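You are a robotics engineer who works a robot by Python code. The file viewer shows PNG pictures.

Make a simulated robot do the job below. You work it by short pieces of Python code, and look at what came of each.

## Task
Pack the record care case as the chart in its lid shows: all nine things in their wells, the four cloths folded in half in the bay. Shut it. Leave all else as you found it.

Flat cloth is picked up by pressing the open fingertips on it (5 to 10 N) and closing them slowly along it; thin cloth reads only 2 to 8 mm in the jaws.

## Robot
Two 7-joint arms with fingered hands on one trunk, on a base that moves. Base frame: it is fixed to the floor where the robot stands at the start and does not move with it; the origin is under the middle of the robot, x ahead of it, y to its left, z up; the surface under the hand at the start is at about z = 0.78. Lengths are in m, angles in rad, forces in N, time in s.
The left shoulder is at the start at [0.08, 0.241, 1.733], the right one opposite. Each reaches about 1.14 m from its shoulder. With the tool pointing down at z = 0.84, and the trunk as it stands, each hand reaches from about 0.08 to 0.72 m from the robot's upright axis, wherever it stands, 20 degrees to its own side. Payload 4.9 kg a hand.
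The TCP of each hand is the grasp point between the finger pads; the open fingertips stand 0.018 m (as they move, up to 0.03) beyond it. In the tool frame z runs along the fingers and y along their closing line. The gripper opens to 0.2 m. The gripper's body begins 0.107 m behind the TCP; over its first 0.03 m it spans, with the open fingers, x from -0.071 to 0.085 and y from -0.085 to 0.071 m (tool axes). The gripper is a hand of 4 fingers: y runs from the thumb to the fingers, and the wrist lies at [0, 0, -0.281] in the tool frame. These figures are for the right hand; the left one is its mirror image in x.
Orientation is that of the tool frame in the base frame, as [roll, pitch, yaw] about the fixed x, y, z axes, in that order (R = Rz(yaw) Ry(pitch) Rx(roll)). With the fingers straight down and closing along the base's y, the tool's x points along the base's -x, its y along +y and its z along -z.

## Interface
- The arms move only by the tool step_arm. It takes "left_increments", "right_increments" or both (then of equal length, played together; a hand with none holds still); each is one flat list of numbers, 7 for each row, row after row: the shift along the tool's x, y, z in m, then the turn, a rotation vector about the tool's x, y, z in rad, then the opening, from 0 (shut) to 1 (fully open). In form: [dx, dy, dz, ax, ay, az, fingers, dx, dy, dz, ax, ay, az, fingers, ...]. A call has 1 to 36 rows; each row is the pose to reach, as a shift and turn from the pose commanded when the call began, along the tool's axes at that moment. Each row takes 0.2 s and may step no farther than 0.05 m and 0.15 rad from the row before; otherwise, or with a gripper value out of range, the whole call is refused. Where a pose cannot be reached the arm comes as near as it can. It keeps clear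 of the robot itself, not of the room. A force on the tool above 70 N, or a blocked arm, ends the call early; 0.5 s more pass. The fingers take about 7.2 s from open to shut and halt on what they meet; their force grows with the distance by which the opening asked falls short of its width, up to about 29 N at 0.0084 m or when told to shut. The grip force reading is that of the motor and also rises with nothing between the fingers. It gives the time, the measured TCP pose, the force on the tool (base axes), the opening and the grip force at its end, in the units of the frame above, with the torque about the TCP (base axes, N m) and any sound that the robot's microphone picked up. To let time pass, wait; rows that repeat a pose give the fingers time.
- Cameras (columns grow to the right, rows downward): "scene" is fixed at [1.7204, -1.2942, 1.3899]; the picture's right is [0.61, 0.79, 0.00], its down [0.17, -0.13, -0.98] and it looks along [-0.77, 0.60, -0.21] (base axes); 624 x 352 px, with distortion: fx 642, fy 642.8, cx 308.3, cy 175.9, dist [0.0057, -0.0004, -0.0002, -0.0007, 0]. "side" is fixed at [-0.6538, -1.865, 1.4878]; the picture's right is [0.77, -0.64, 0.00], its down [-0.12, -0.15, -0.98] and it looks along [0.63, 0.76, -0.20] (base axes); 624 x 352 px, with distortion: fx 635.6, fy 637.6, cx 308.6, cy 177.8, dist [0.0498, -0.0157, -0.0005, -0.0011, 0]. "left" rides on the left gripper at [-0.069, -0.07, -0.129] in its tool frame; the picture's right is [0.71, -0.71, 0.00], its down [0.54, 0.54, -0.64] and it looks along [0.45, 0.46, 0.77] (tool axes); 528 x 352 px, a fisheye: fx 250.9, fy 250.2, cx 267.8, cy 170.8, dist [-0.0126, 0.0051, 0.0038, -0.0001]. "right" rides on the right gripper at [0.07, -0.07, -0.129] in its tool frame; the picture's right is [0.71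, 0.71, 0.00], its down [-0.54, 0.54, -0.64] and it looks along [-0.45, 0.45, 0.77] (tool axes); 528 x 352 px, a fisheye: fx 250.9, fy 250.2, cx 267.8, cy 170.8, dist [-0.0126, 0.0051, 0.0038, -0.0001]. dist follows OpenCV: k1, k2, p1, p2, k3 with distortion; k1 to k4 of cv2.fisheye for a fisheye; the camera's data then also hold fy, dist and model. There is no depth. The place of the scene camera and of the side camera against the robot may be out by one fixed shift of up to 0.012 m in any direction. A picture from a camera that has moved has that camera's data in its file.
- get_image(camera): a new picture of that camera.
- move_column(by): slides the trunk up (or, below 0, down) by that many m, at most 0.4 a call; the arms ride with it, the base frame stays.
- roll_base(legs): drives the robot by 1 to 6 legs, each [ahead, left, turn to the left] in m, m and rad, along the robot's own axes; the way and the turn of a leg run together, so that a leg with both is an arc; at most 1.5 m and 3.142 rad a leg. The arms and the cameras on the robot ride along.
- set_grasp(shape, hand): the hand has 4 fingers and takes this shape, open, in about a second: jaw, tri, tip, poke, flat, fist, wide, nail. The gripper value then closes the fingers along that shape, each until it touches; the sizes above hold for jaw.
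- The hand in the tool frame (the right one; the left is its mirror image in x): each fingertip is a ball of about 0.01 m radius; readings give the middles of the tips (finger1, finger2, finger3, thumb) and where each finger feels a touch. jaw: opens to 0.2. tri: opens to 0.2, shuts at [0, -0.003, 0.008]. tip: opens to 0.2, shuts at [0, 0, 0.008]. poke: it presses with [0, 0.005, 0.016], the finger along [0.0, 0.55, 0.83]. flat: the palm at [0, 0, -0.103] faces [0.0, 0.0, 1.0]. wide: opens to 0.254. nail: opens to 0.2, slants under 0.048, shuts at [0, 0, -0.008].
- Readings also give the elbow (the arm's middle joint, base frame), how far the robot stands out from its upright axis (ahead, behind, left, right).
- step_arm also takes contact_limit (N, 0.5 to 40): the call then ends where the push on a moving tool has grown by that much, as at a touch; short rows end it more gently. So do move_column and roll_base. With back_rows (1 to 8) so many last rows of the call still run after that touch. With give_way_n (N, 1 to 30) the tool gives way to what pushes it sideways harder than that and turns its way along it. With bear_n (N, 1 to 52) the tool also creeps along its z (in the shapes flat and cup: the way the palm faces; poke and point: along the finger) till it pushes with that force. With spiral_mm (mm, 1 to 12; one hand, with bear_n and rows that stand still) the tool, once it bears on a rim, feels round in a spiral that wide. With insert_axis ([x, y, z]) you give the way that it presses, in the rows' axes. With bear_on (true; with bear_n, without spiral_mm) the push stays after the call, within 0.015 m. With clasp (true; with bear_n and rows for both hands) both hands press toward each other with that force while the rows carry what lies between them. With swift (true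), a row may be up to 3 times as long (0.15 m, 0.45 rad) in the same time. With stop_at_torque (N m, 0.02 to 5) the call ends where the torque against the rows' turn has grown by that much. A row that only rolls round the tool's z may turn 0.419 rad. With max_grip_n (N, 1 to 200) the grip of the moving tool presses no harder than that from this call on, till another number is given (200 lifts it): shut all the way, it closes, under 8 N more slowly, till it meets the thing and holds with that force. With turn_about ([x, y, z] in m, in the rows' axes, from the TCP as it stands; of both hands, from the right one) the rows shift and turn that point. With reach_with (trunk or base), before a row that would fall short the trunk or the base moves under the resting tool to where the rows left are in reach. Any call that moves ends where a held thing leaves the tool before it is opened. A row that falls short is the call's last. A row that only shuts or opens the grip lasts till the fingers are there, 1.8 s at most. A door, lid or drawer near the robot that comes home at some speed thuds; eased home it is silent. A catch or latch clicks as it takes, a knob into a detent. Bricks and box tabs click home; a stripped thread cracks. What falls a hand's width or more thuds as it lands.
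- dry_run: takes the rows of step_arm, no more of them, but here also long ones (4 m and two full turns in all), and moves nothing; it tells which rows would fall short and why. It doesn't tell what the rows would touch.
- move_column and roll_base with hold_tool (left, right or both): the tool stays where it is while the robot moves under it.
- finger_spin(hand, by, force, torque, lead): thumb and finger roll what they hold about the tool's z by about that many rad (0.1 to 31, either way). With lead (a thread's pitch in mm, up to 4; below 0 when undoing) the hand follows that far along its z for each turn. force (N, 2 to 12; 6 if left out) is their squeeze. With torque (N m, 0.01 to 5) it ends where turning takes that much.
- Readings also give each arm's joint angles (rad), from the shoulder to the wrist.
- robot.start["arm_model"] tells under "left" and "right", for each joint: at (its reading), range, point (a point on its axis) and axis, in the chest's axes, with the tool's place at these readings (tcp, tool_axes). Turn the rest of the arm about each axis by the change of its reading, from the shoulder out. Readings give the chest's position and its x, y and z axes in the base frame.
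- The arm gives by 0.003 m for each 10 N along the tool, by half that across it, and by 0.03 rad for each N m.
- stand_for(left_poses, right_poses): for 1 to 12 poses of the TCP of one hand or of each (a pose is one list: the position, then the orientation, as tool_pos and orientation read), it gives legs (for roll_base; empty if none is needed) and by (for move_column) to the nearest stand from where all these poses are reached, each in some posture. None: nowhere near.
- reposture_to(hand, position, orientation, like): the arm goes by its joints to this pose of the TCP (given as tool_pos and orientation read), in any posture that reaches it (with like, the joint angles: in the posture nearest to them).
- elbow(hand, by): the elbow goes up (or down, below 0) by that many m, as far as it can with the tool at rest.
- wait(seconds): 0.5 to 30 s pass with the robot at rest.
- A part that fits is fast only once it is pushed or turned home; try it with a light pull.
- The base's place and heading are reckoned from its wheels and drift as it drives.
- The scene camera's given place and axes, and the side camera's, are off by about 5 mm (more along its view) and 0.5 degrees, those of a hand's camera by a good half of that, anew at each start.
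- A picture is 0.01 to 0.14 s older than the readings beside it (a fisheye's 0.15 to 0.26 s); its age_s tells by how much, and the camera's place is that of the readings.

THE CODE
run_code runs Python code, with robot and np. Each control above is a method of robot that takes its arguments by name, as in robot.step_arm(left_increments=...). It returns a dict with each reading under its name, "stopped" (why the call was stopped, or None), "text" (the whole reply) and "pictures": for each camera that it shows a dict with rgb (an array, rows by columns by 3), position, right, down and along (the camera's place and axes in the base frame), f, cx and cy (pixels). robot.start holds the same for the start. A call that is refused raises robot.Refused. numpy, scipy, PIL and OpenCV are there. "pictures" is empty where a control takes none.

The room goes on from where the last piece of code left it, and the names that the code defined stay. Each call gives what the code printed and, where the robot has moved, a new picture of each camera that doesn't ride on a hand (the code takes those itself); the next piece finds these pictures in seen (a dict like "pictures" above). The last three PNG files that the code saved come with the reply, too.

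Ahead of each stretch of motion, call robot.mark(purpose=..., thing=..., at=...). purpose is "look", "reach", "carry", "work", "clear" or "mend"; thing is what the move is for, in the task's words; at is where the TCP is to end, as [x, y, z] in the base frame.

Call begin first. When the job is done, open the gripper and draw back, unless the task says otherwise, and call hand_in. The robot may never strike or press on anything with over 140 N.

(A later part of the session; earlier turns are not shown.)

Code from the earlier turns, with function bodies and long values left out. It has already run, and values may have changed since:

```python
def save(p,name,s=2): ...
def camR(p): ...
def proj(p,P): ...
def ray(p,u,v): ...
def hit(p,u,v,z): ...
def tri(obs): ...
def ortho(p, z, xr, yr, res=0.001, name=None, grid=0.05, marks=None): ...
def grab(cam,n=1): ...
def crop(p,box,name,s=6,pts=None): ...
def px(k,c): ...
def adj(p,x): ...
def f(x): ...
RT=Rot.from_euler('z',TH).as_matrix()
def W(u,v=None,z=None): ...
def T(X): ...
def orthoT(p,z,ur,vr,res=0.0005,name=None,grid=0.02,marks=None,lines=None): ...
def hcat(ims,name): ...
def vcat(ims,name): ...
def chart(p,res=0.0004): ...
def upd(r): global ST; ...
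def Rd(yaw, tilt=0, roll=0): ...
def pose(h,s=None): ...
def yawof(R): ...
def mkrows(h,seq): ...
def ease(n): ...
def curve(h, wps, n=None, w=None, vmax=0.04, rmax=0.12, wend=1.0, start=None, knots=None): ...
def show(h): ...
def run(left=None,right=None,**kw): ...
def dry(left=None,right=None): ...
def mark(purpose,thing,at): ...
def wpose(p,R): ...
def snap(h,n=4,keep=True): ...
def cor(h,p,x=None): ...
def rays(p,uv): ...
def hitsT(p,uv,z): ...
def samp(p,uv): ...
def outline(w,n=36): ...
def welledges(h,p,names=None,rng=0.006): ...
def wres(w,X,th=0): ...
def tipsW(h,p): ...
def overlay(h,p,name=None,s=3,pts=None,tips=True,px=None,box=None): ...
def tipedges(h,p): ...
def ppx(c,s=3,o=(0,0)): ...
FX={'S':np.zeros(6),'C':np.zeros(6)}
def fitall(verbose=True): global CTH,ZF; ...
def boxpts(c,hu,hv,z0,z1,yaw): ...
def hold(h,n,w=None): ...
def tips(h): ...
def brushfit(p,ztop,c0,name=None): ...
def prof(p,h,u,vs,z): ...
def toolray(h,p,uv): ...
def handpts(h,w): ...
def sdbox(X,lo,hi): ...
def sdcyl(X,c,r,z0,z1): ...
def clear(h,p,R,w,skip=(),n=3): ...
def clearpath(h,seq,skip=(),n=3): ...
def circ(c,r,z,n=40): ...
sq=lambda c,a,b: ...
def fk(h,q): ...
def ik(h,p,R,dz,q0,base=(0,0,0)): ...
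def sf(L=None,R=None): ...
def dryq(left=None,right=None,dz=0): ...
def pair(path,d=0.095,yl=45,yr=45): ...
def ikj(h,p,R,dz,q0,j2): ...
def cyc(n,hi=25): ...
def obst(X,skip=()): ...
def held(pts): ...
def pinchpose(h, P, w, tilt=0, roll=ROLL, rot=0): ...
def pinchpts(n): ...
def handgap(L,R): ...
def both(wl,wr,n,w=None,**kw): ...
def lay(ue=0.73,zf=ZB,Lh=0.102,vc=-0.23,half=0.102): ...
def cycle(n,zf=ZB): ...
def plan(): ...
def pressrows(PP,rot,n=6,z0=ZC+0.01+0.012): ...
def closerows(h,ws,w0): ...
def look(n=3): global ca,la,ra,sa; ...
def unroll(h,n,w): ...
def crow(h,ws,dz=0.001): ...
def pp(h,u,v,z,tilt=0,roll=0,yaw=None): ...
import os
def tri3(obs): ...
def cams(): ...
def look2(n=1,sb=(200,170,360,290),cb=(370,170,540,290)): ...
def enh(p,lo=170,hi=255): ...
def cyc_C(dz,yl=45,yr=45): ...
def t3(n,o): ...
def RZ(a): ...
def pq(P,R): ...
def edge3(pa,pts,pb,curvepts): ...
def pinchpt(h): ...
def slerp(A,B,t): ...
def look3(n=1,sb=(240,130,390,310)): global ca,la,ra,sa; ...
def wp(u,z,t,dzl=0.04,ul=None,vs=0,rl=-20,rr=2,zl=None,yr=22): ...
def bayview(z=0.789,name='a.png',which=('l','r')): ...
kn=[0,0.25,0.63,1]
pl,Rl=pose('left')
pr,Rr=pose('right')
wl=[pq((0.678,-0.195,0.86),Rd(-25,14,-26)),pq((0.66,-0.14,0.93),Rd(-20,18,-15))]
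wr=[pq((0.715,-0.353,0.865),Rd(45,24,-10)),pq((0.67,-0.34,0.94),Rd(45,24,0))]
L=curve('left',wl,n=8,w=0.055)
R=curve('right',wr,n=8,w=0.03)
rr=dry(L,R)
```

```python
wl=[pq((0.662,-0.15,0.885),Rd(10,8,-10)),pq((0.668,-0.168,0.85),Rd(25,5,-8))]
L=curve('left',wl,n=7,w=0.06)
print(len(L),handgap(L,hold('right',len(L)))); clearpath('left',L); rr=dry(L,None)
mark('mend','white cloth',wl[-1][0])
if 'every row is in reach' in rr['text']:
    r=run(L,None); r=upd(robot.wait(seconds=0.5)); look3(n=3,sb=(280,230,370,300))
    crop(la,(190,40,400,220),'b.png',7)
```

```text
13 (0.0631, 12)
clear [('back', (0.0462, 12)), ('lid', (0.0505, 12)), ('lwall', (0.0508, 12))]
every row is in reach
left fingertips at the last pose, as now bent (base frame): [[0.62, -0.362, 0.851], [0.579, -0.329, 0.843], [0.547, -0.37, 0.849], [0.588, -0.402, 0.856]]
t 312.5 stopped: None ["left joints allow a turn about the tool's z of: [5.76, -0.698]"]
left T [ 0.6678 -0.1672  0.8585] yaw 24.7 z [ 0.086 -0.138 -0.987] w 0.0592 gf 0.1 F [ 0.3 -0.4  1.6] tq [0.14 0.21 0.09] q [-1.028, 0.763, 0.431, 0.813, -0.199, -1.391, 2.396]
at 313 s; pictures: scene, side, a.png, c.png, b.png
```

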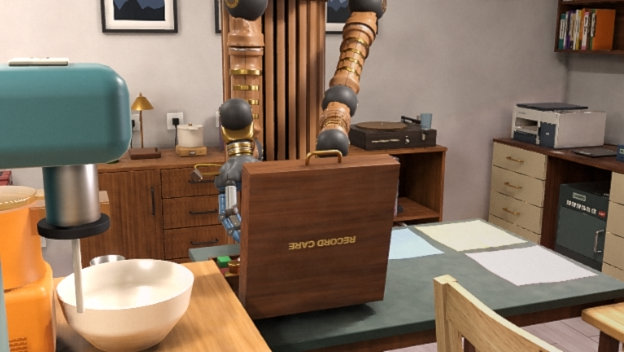

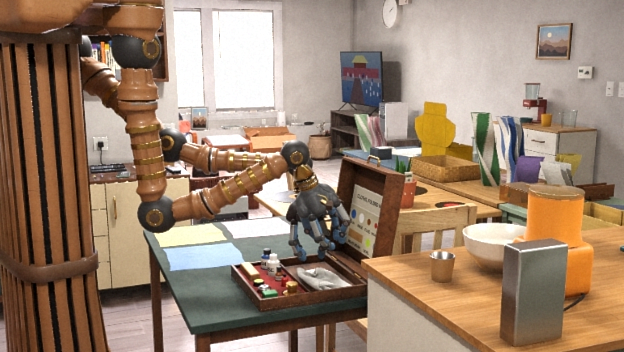

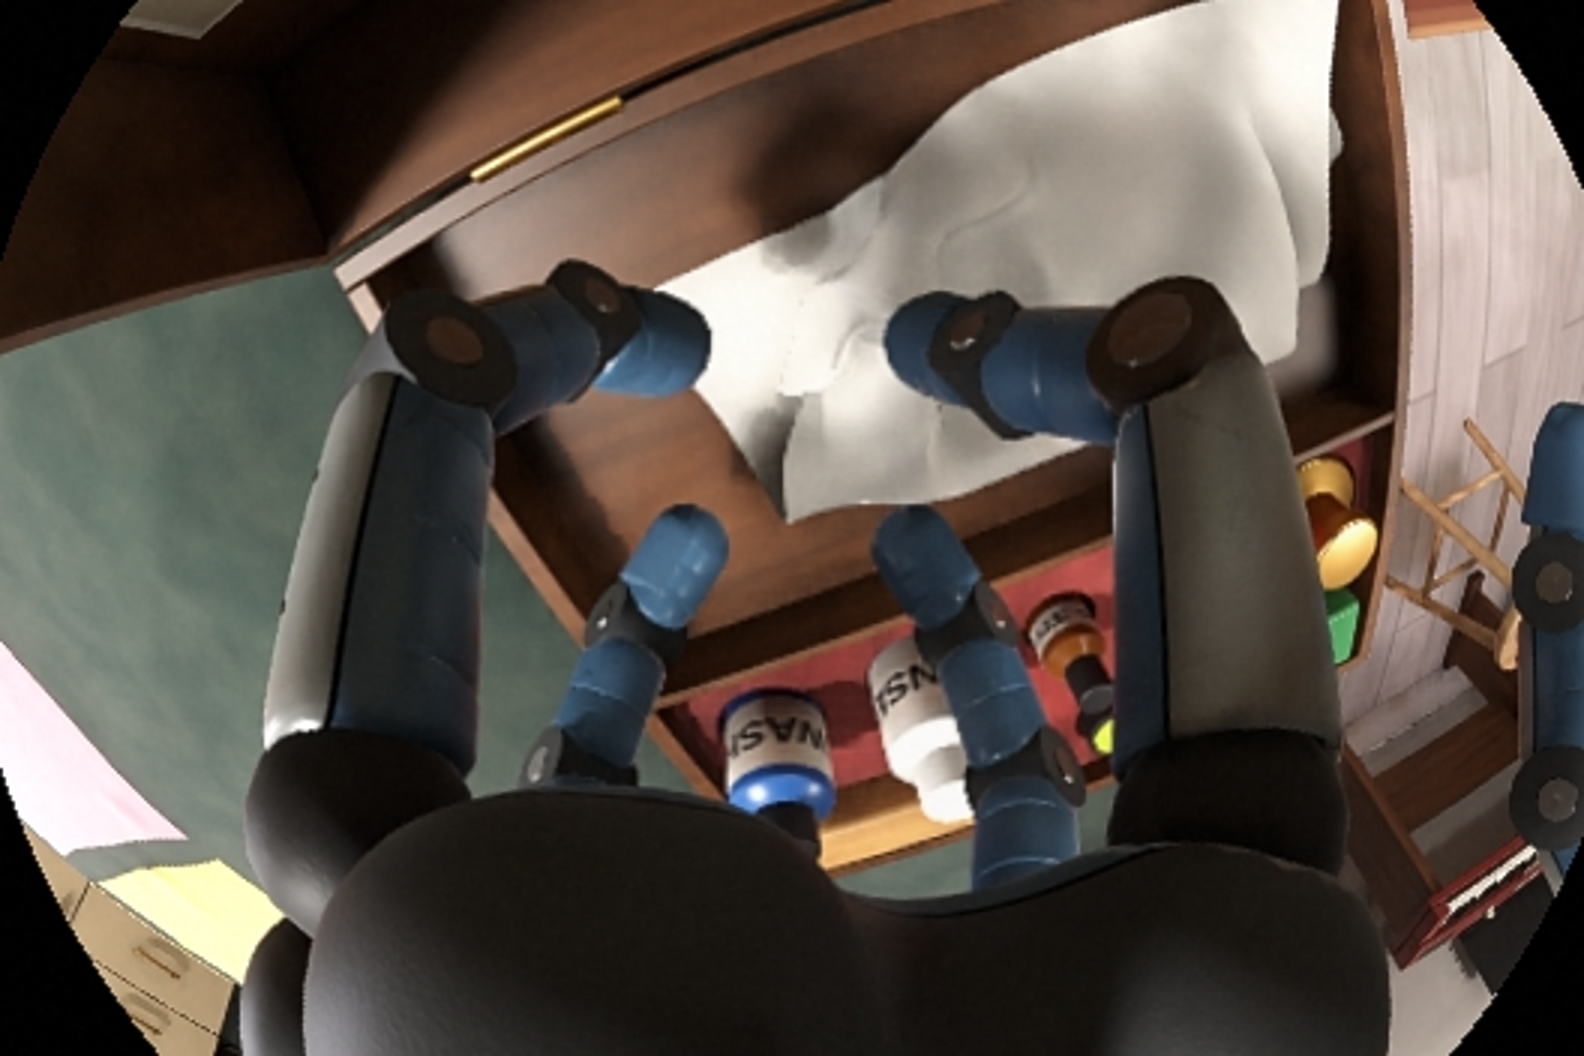

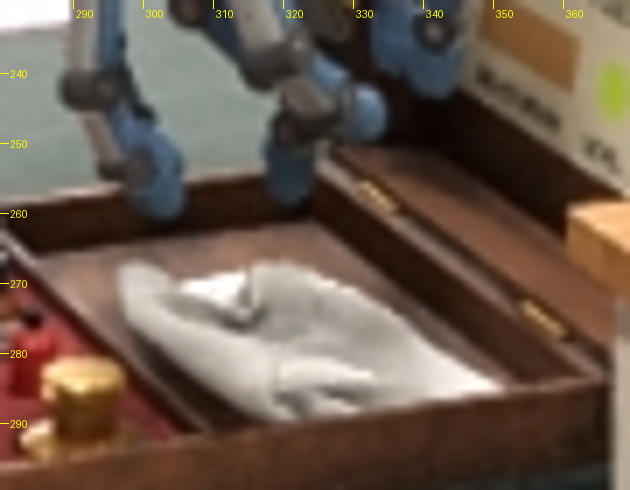

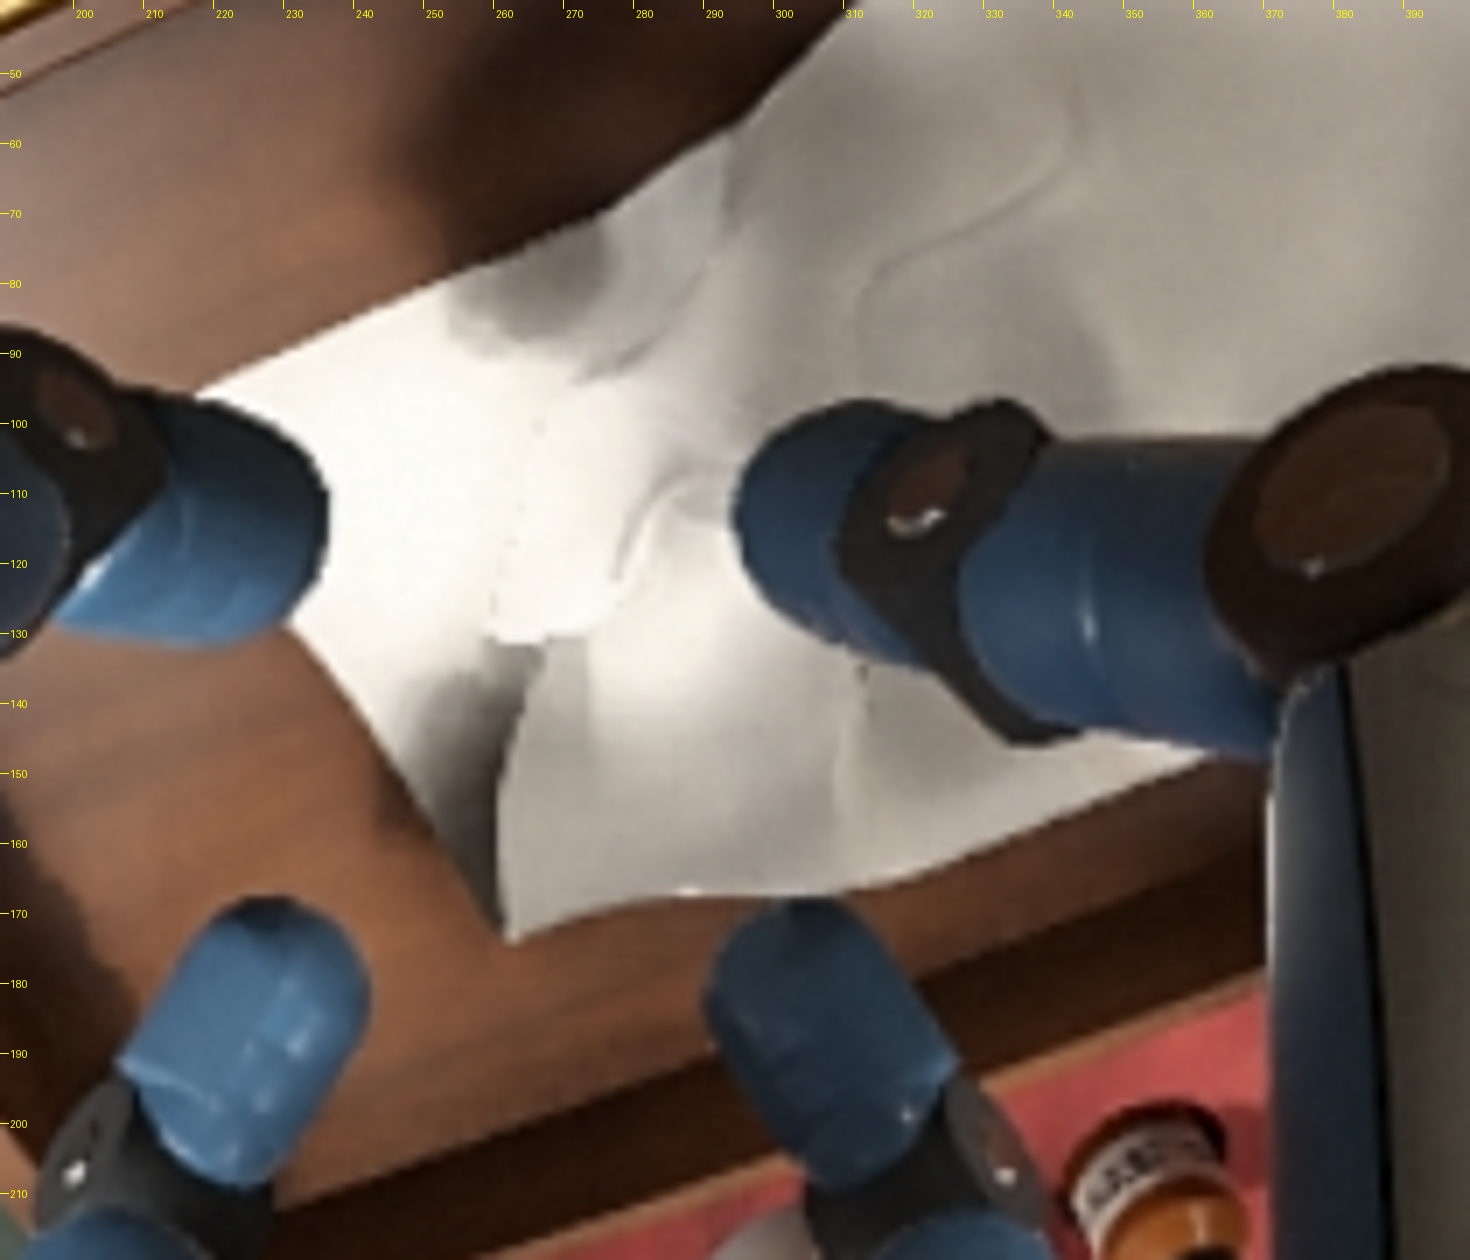

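```python
cl=cor('left',la)
pO,RO=np.array([0.6567,-0.1378,0.9374]),Rd(-20,18,-15)
pN,RN=pose('left')
def recam(c,pN,RN,pO,RO):
    M=RT@RO@RN.T@RT.T; q=dict(c)
    q['position']=W(pO)+M@(np.array(c['position'])-W(pN))
    for k in('right','down','along'): q[k]=M@np.array(c[k])
    return q
cO=recam(cl,pN,RN,pO,RO)
print('check BLcorner',tri3([(cO,(253,111))]+[(cl,(205,101))]), hitsT(cO,[(253,111)],0.789))
print('tab',tri3([(cO,(300,91.5)),(cl,(259,130.5))]))
print('tab2',tri3([(cO,(284.5,76)),(cl,(259,130.5))]))
print('tab3',tri3([(cO,(284.5,76)),(cl,(271,94))]))
print('curl',tri3([(cO,(301,82)),(cl,(276,127))]))
print('edgeX',tri3([(cO,(274,51)),(cl,(294,58))]))
print('foldend',hitsT(cl,[(262.5,174)],0.80),hitsT(cl,[(262.5,174)],0.81))
crop(enh(la,215),(235,60,320,150),'a.png',12)
os.remove('b.png'); os.remove('c.png')
```

```text
check BLcorner (array([ 0.7044, -0.1334,  0.7882]), [0.0019, 0.0019]) [[ 0.70387945 -0.13554663  0.789     ]]
tab (array([ 0.6623, -0.1738,  0.7997]), [0.0088, 0.0088])
tab2 (array([ 0.6813, -0.1806,  0.8459]), [0.0111, 0.0111])
tab3 (array([ 0.6865, -0.189 ,  0.7866]), [0.0023, 0.0023])
curl (array([ 0.6646, -0.1866,  0.8098]), [0.0065, 0.0065])
edgeX (array([ 0.7105, -0.2152,  0.7911]), [0.0008, 0.0008])
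foldend [[ 0.62006194 -0.15107346  0.8       ]] [[ 0.62648238 -0.15273937  0.81      ]]
at 313 s; pictures: a.png
```

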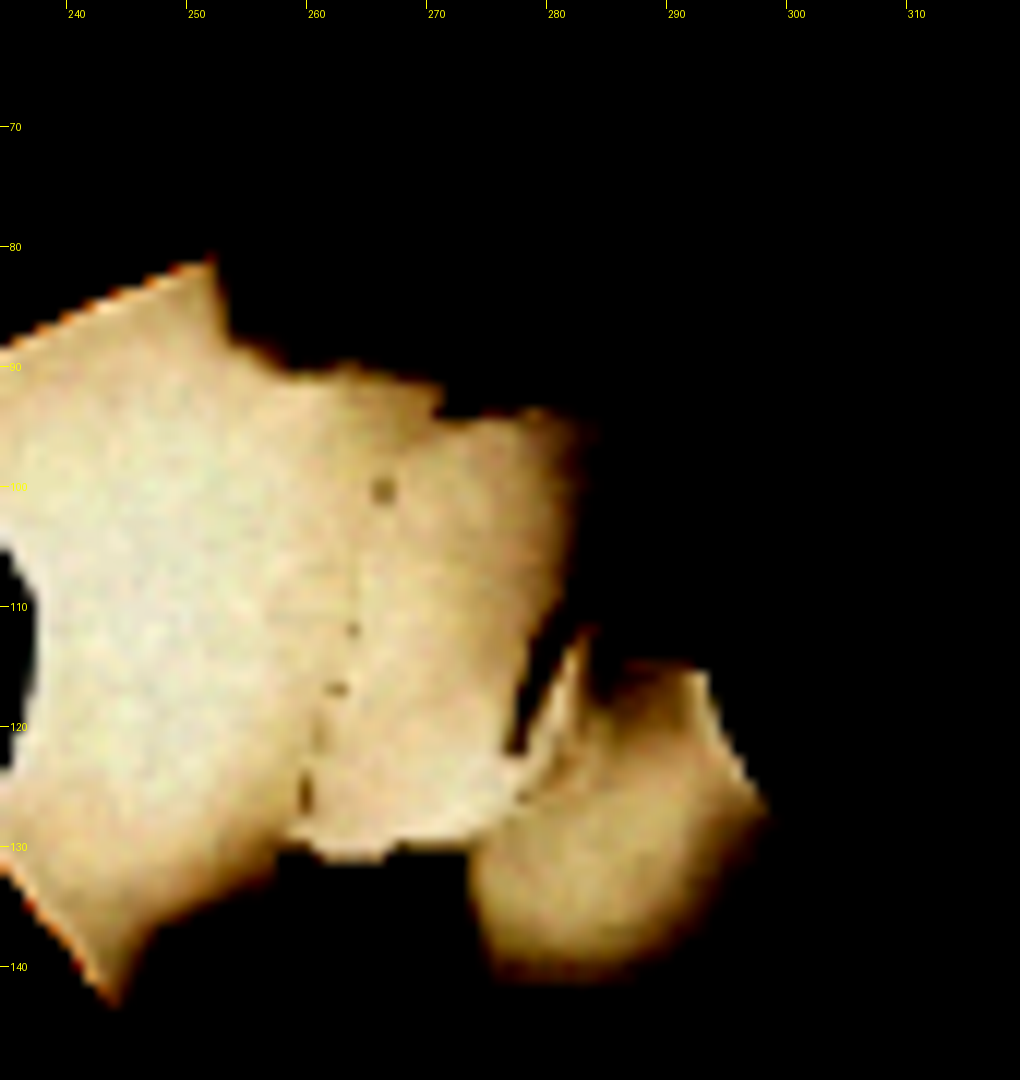

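```python
cs=adj(sa,FX['S'])
print(tri3([(cO,(299.5,91)),(cs,(310,271))]))
print(tri3([(cO,(295,76)),(cs,(314.5,272))]))
print(tri3([(cO,(316,63)),(cs,(313,276))]))
for z in (0.79,0.80,0.81):
    X=hitsT(cO,[(299.5,91),(295,76),(304,76),(316,63)],z); print(z,X.round(3).tolist(),proj(cl,W(X)).round(0).tolist(),proj(cs,W(X)).round(1).tolist())
ra=snap('right',3,keep=False); cr=cor('right',ra)
crop(ra,(280,150,360,225),'a.png',12)
print(proj(cr,W(hitsT(cO,[(299.5,91),(295,76),(304,76),(316,63)],0.80))).round(0).tolist())
```

```text
(array([ 0.6599, -0.1818,  0.7952]), [0.0024, 0.0024])
(array([ 0.6712, -0.1954,  0.7951]), [0.0034, 0.0034])
(array([ 0.6559, -0.2206,  0.792 ]), [0.0033, 0.0033])
0.79 [[0.662, -0.182, 0.79], [0.675, -0.197, 0.79], [0.665, -0.201, 0.79], [0.659, -0.222, 0.79]] [[276.0, 120.0], [287.0, 102.0], [295.0, 110.0], [318.0, 108.0]] [[311.5, 273.1], [316.8, 274.1], [314.6, 274.9], [315.2, 277.3]]
0.8 [[0.662, -0.183, 0.8], [0.674, -0.197, 0.8], [0.665, -0.201, 0.8], [0.659, -0.221, 0.8]] [[278.0, 125.0], [289.0, 107.0], [297.0, 114.0], [320.0, 112.0]] [[311.5, 270.2], [316.6, 271.1], [314.4, 271.9], [315.0, 274.2]]
0.81 [[0.661, -0.183, 0.81], [0.673, -0.196, 0.81], [0.664, -0.201, 0.81], [0.658, -0.22, 0.81]] [[281.0, 129.0], [291.0, 112.0], [299.0, 119.0], [323.0, 117.0]] [[311.4, 267.2], [316.3, 268.1], [314.2, 268.9], [314.8, 271.0]]
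[[309.0, 191.0], [303.0, 182.0], [309.0, 181.0], [315.0, 172.0]]
at 313 s; pictures: a.png
```

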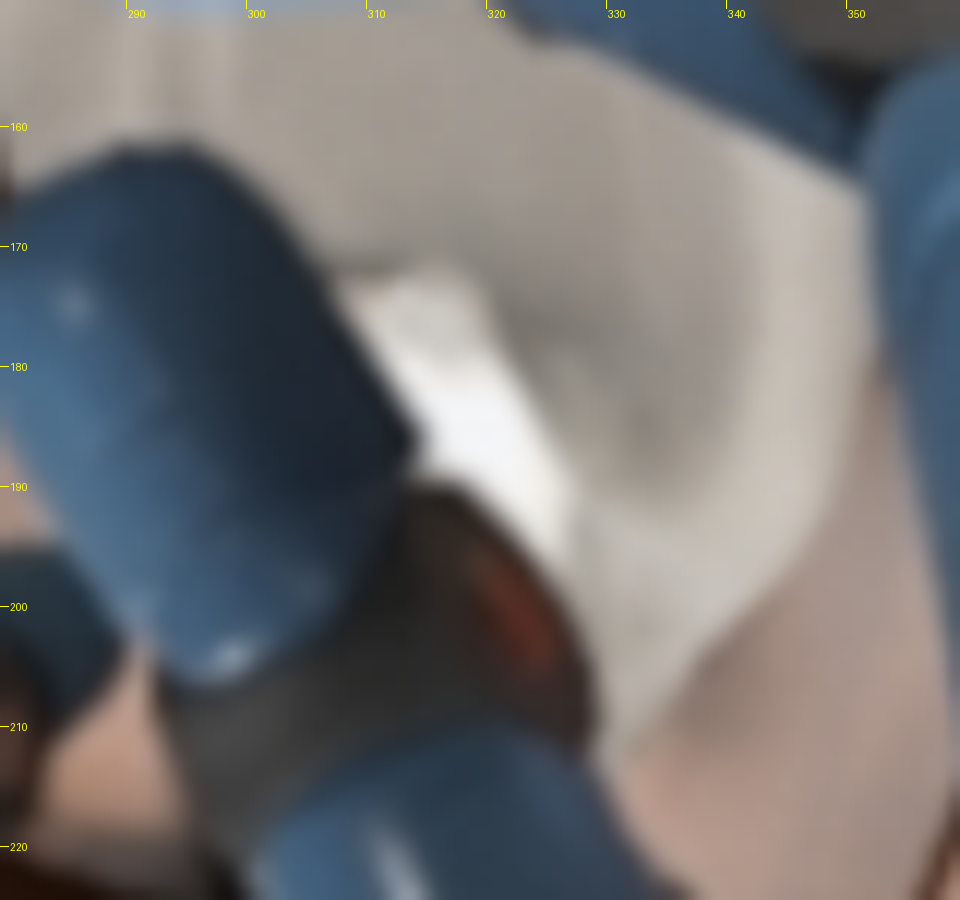

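```python
Rs=Rd(42,0,0)
C0=np.array([0.663,-0.187]); C1=np.array([0.682,-0.167])
wl=[pq((C0[0],C0[1]+0.003,0.83),Rs),pq((C0[0],C0[1],0.808),Rs)]
L=curve('left',wl,n=8,w=0.018)
pe=pq((C1[0],C1[1],0.80),Rs)
print(handgap(L,hold('right',len(L))),handgap([pe+(0.33,)],hold('right',1))); clearpath('left',L); print(clear('left',*pe,0.066,n=4))
print(dryq([wl[1],pe],None))
```

```text
(0.039, 5) (0.0675, 0)
clear [('back', (0.043, 7)), ('div', (0.0438, 7)), ('lid', (0.0475, 7))]
[('back', 0.0127), ('lid', 0.0184), ('lwall', 0.0345), ('div', 0.0468)]
left hand would fall short: row 1, 2 (row 1: the arm is stretched; short by 0.016 m and 0.122 rad; the last pose is in reach with the trunk moved by -0.1 m; with reach_with the robot looks for a place from which the rows are in reach)
at 313 s; pictures: scene, side
```

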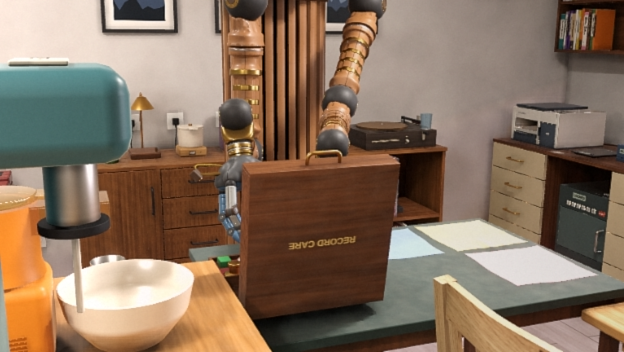

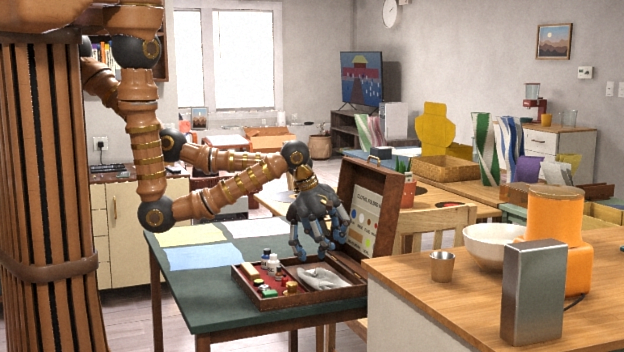

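```python
mark('mend','white cloth',(0.668,-0.168,0.858))
r=upd(robot.move_column(by=-0.06,hold_tool='both')); print(r['stopped'],r['chest position']); show('left'); show('right')
L=curve('left',wl,n=8,w=0.018); rr=dry(L,None); print(dryq([wl[1],pe],None))
if 'every row is in reach' in rr['text']:
    mark('mend','white cloth',wl[-1][0])
    r=run(L,None); r=upd(robot.wait(seconds=0.5)); look3(n=2,sb=(280,230,370,300)); print(tips('left').round(4))
```

```text
None [0.0045, -0.0038, 1.4357]
left T [ 0.6677 -0.1674  0.8584] yaw 24.6 z [ 0.086 -0.139 -0.987] w 0.0592 gf 0.1 F [-0.3 -0.2  0. ] tq [0.04 0.07 0.04] q [-1.058, 0.756, 0.435, 0.969, -0.199, -1.534, 2.388]
right T [ 0.6664 -0.3395  0.9484] yaw 48.0 z [ 0.408 -0.001 -0.913] w 0.0308 gf 0.0 F [1.  0.8 0.3] tq [ 0.03  0.21 -0.26] q [-0.318, 0.091, 1.0, 2.168, 0.077, -1.819, -2.71]
every row is in reach
left fingertips at the last pose, as now bent (base frame): [[0.609, -0.366, 0.807], [0.557, -0.346, 0.807], [0.536, -0.398, 0.808], [0.589, -0.419, 0.808]]
left hand would fall short: row 2 (row 2: the arm is stretched; short by 0.01 m and 0.0 rad; the last pose is in reach with the trunk moved by -0.05 m; with reach_with the robot looks for a place from which the rows are in reach)
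t 317.3 stopped: None ["left joints allow a turn about the tool's z of: [5.934, -0.175]"]
left T [ 0.6628 -0.1865  0.8153] yaw 42.0 z [-0.004  0.001 -1.   ] w 0.0196 gf 7.6 F [-0.2 -0.3  1. ] tq [ 0.16 -0.12  0.12] q [-0.997, 0.984, 0.435, 0.428, -0.367, -1.379, 2.806]
tips [[-0.0138, -0.0003, 0.0051], [-0.0005, 0.0104, 0.0043], [0.0101, -0.0007, 0.0046], [-0.0007, -0.0153, 0.0064]]
[[ 0.6735 -0.1774  0.8105]
 [ 0.6565 -0.1784  0.8113]
 [ 0.656  -0.1937  0.811 ]
 [ 0.6738 -0.1973  0.8091]]
at 319 s; pictures: scene, side, a.png, b.png, c.png
```

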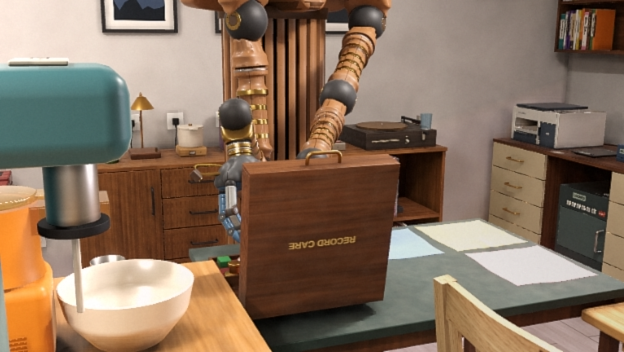

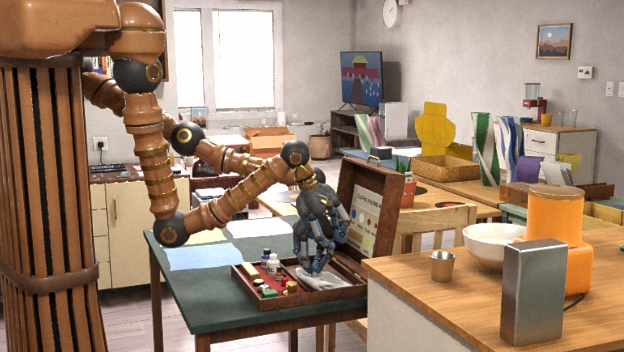

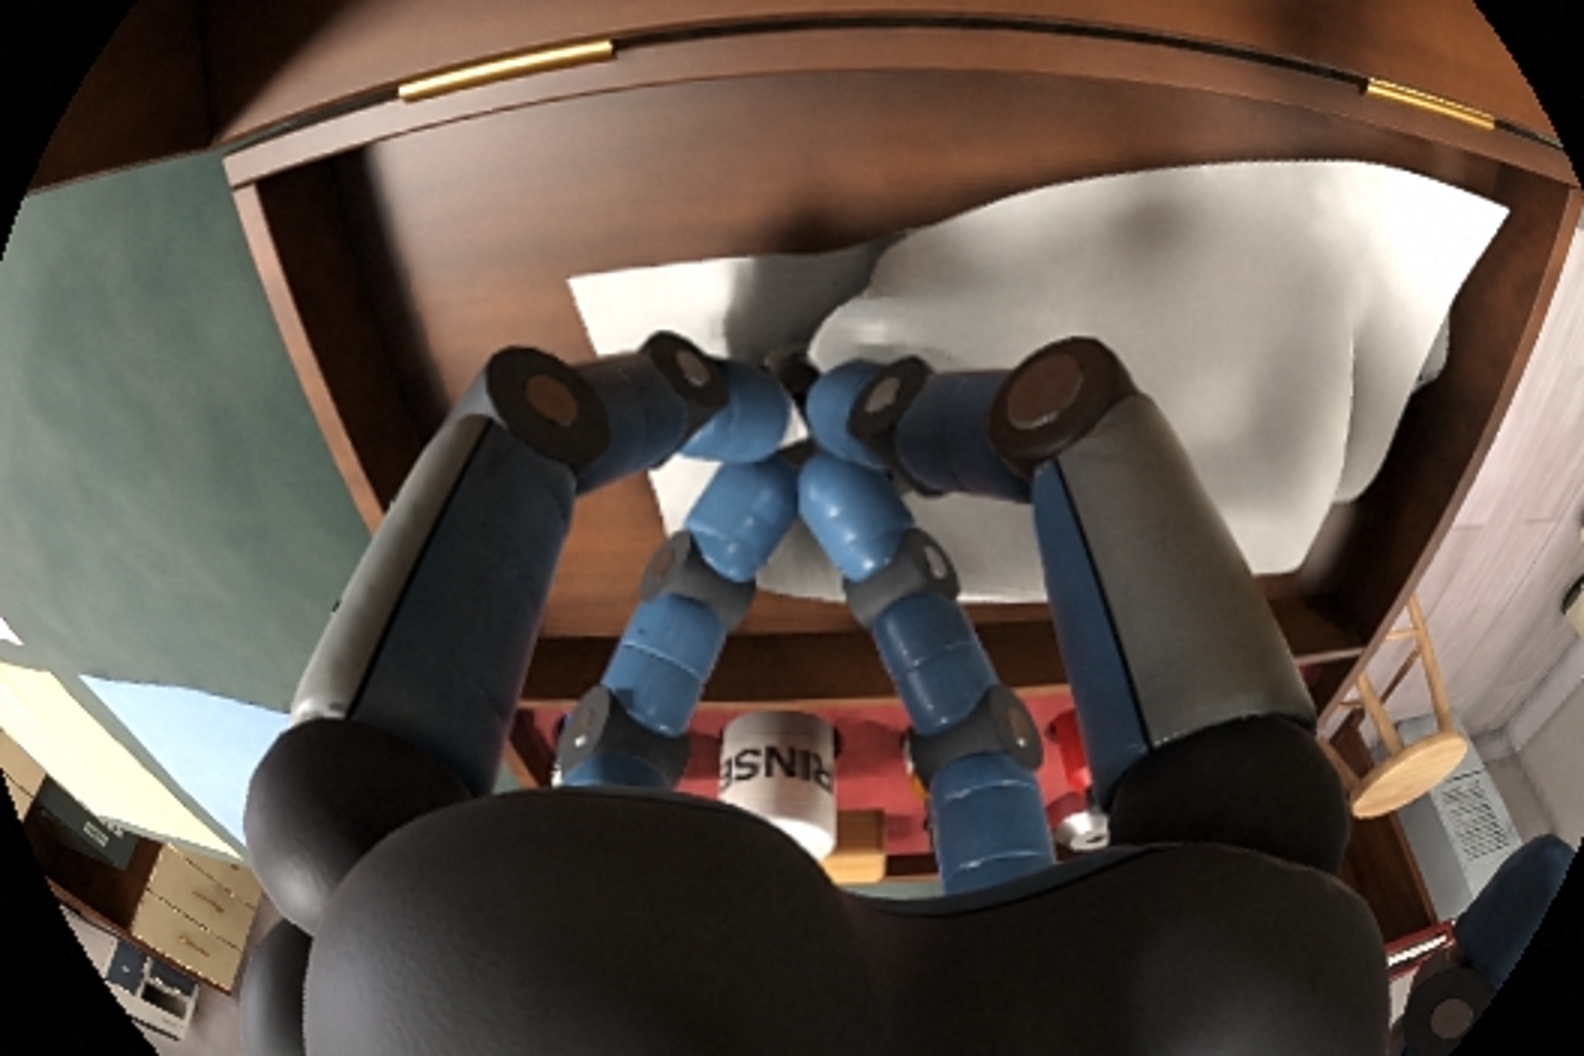

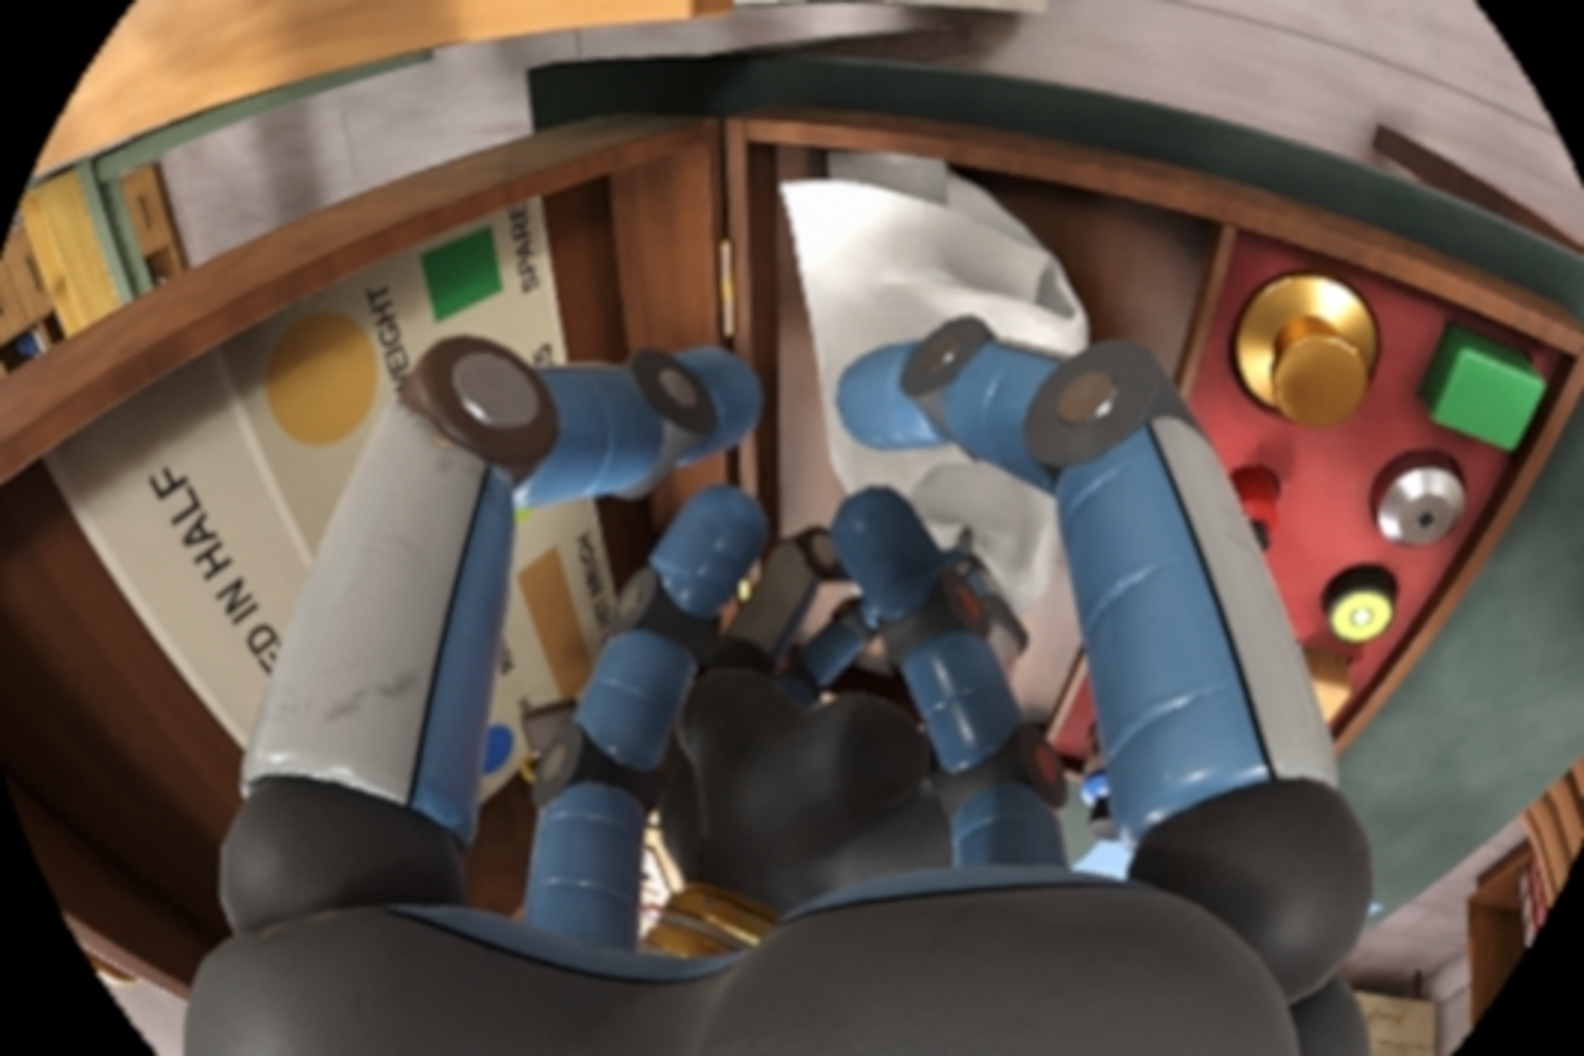

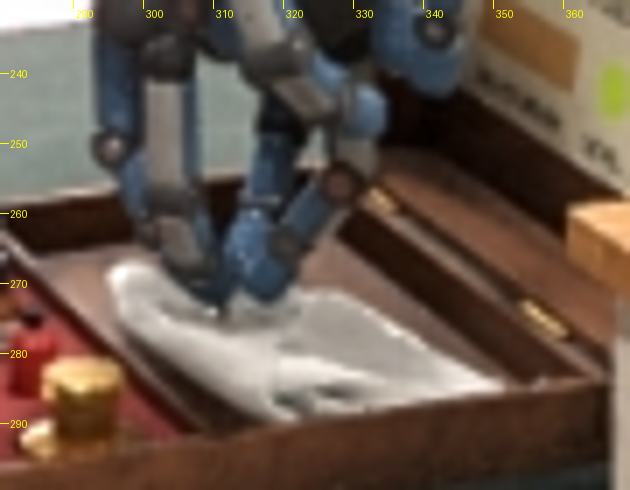

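```python
mark('mend','white cloth',pe[0])
r=upd(robot.move_column(by=-0.03,hold_tool='both')); print(r['stopped'],r['chest position']); show('left')
p0,R0=pose('left')
pA=np.array([C0[0],C0[1],0.8105])
L=[(pA,Rs,0.018/0.2)]*5
print(dryq([(pA,Rs),(pe[0]-[0,0,0.002],Rs)],None))
r=run(L,None,bear_n=6); print(r.get('left_touch'),r.get('left_mean force'),r['left_fingertips'])
```

```text
None [0.0046, -0.004, 1.4032]
left T [ 0.662  -0.1863  0.8159] yaw 42.0 z [-0.001 -0.002 -1.   ] w 0.0171 gf 0.3 F [-0.3 -0.1  0.6] tq [ 0.13 -0.02  0.16] q [-1.031, 0.935, 0.433, 0.607, -0.344, -1.496, 2.78]
every row is in reach
t 320.8 stopped: None ["left joints allow a turn about the tool's z of: [5.934, -0.175]"]
left T [ 0.6634 -0.1871  0.8089] yaw 42.0 z [ 0. -0. -1.] w 0.0175 gf 0.9 F [-1.6  0.3  5.3] tq [-0.08 -0.15  0.22] q [-1.021, 0.949, 0.429, 0.557, -0.347, -1.463, 2.787]
None [-1.24, 1.03, 4.25] [[-0.0186, 0.0016, 0.0082], [0.0006, 0.0141, 0.0076], [0.0132, 0.0008, 0.0077], [0.0001, -0.0182, 0.0069]]
at 321 s; pictures: scene, side
```

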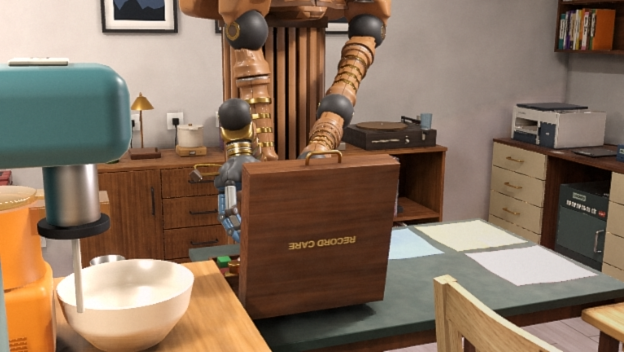

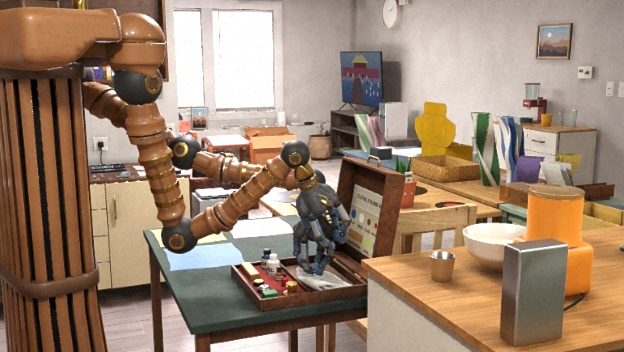

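```python
p0,R0=pose('left')
N=8; L=[]
for i in range(1,N+1):
    e=i/N; L.append((p0+np.r_[(C1-C0)*e*0.95,-0.001],Rs,(0.018+0.048*e)/0.2))
L+= [L[-1]]
clearpath('left',L)
r=run(L,None,bear_n=6); print(r.get('left_touch'),r.get('left_mean force'),r['left_fingertips'])
look3(n=1,sb=(280,230,370,300))
```

```text
clear [('back', (0.0131, 7)), ('lid', (0.0189, 7)), ('lwall', (0.0354, 7))]
t 323.1 stopped: None ["left joints allow a turn about the tool's z of: [5.934, -0.175]"]
left T [ 0.6815 -0.1679  0.8048] yaw 42.0 z [-0.004 -0.001 -1.   ] w 0.0563 gf 9.3 F [-0.8  0.3  1.1] tq [-0.1  -0.21  0.23] q [-0.969, 0.986, 0.424, 0.473, -0.353, -1.422, 2.77]
None None [[-0.0148, -0.0002, -0.0037], [0.0, 0.015, -0.0027], [0.0184, 0.0003, -0.0024], [-0.0006, -0.0261, 0.001]]
at 324 s; pictures: scene, side, a.png, b.png, c.png
```

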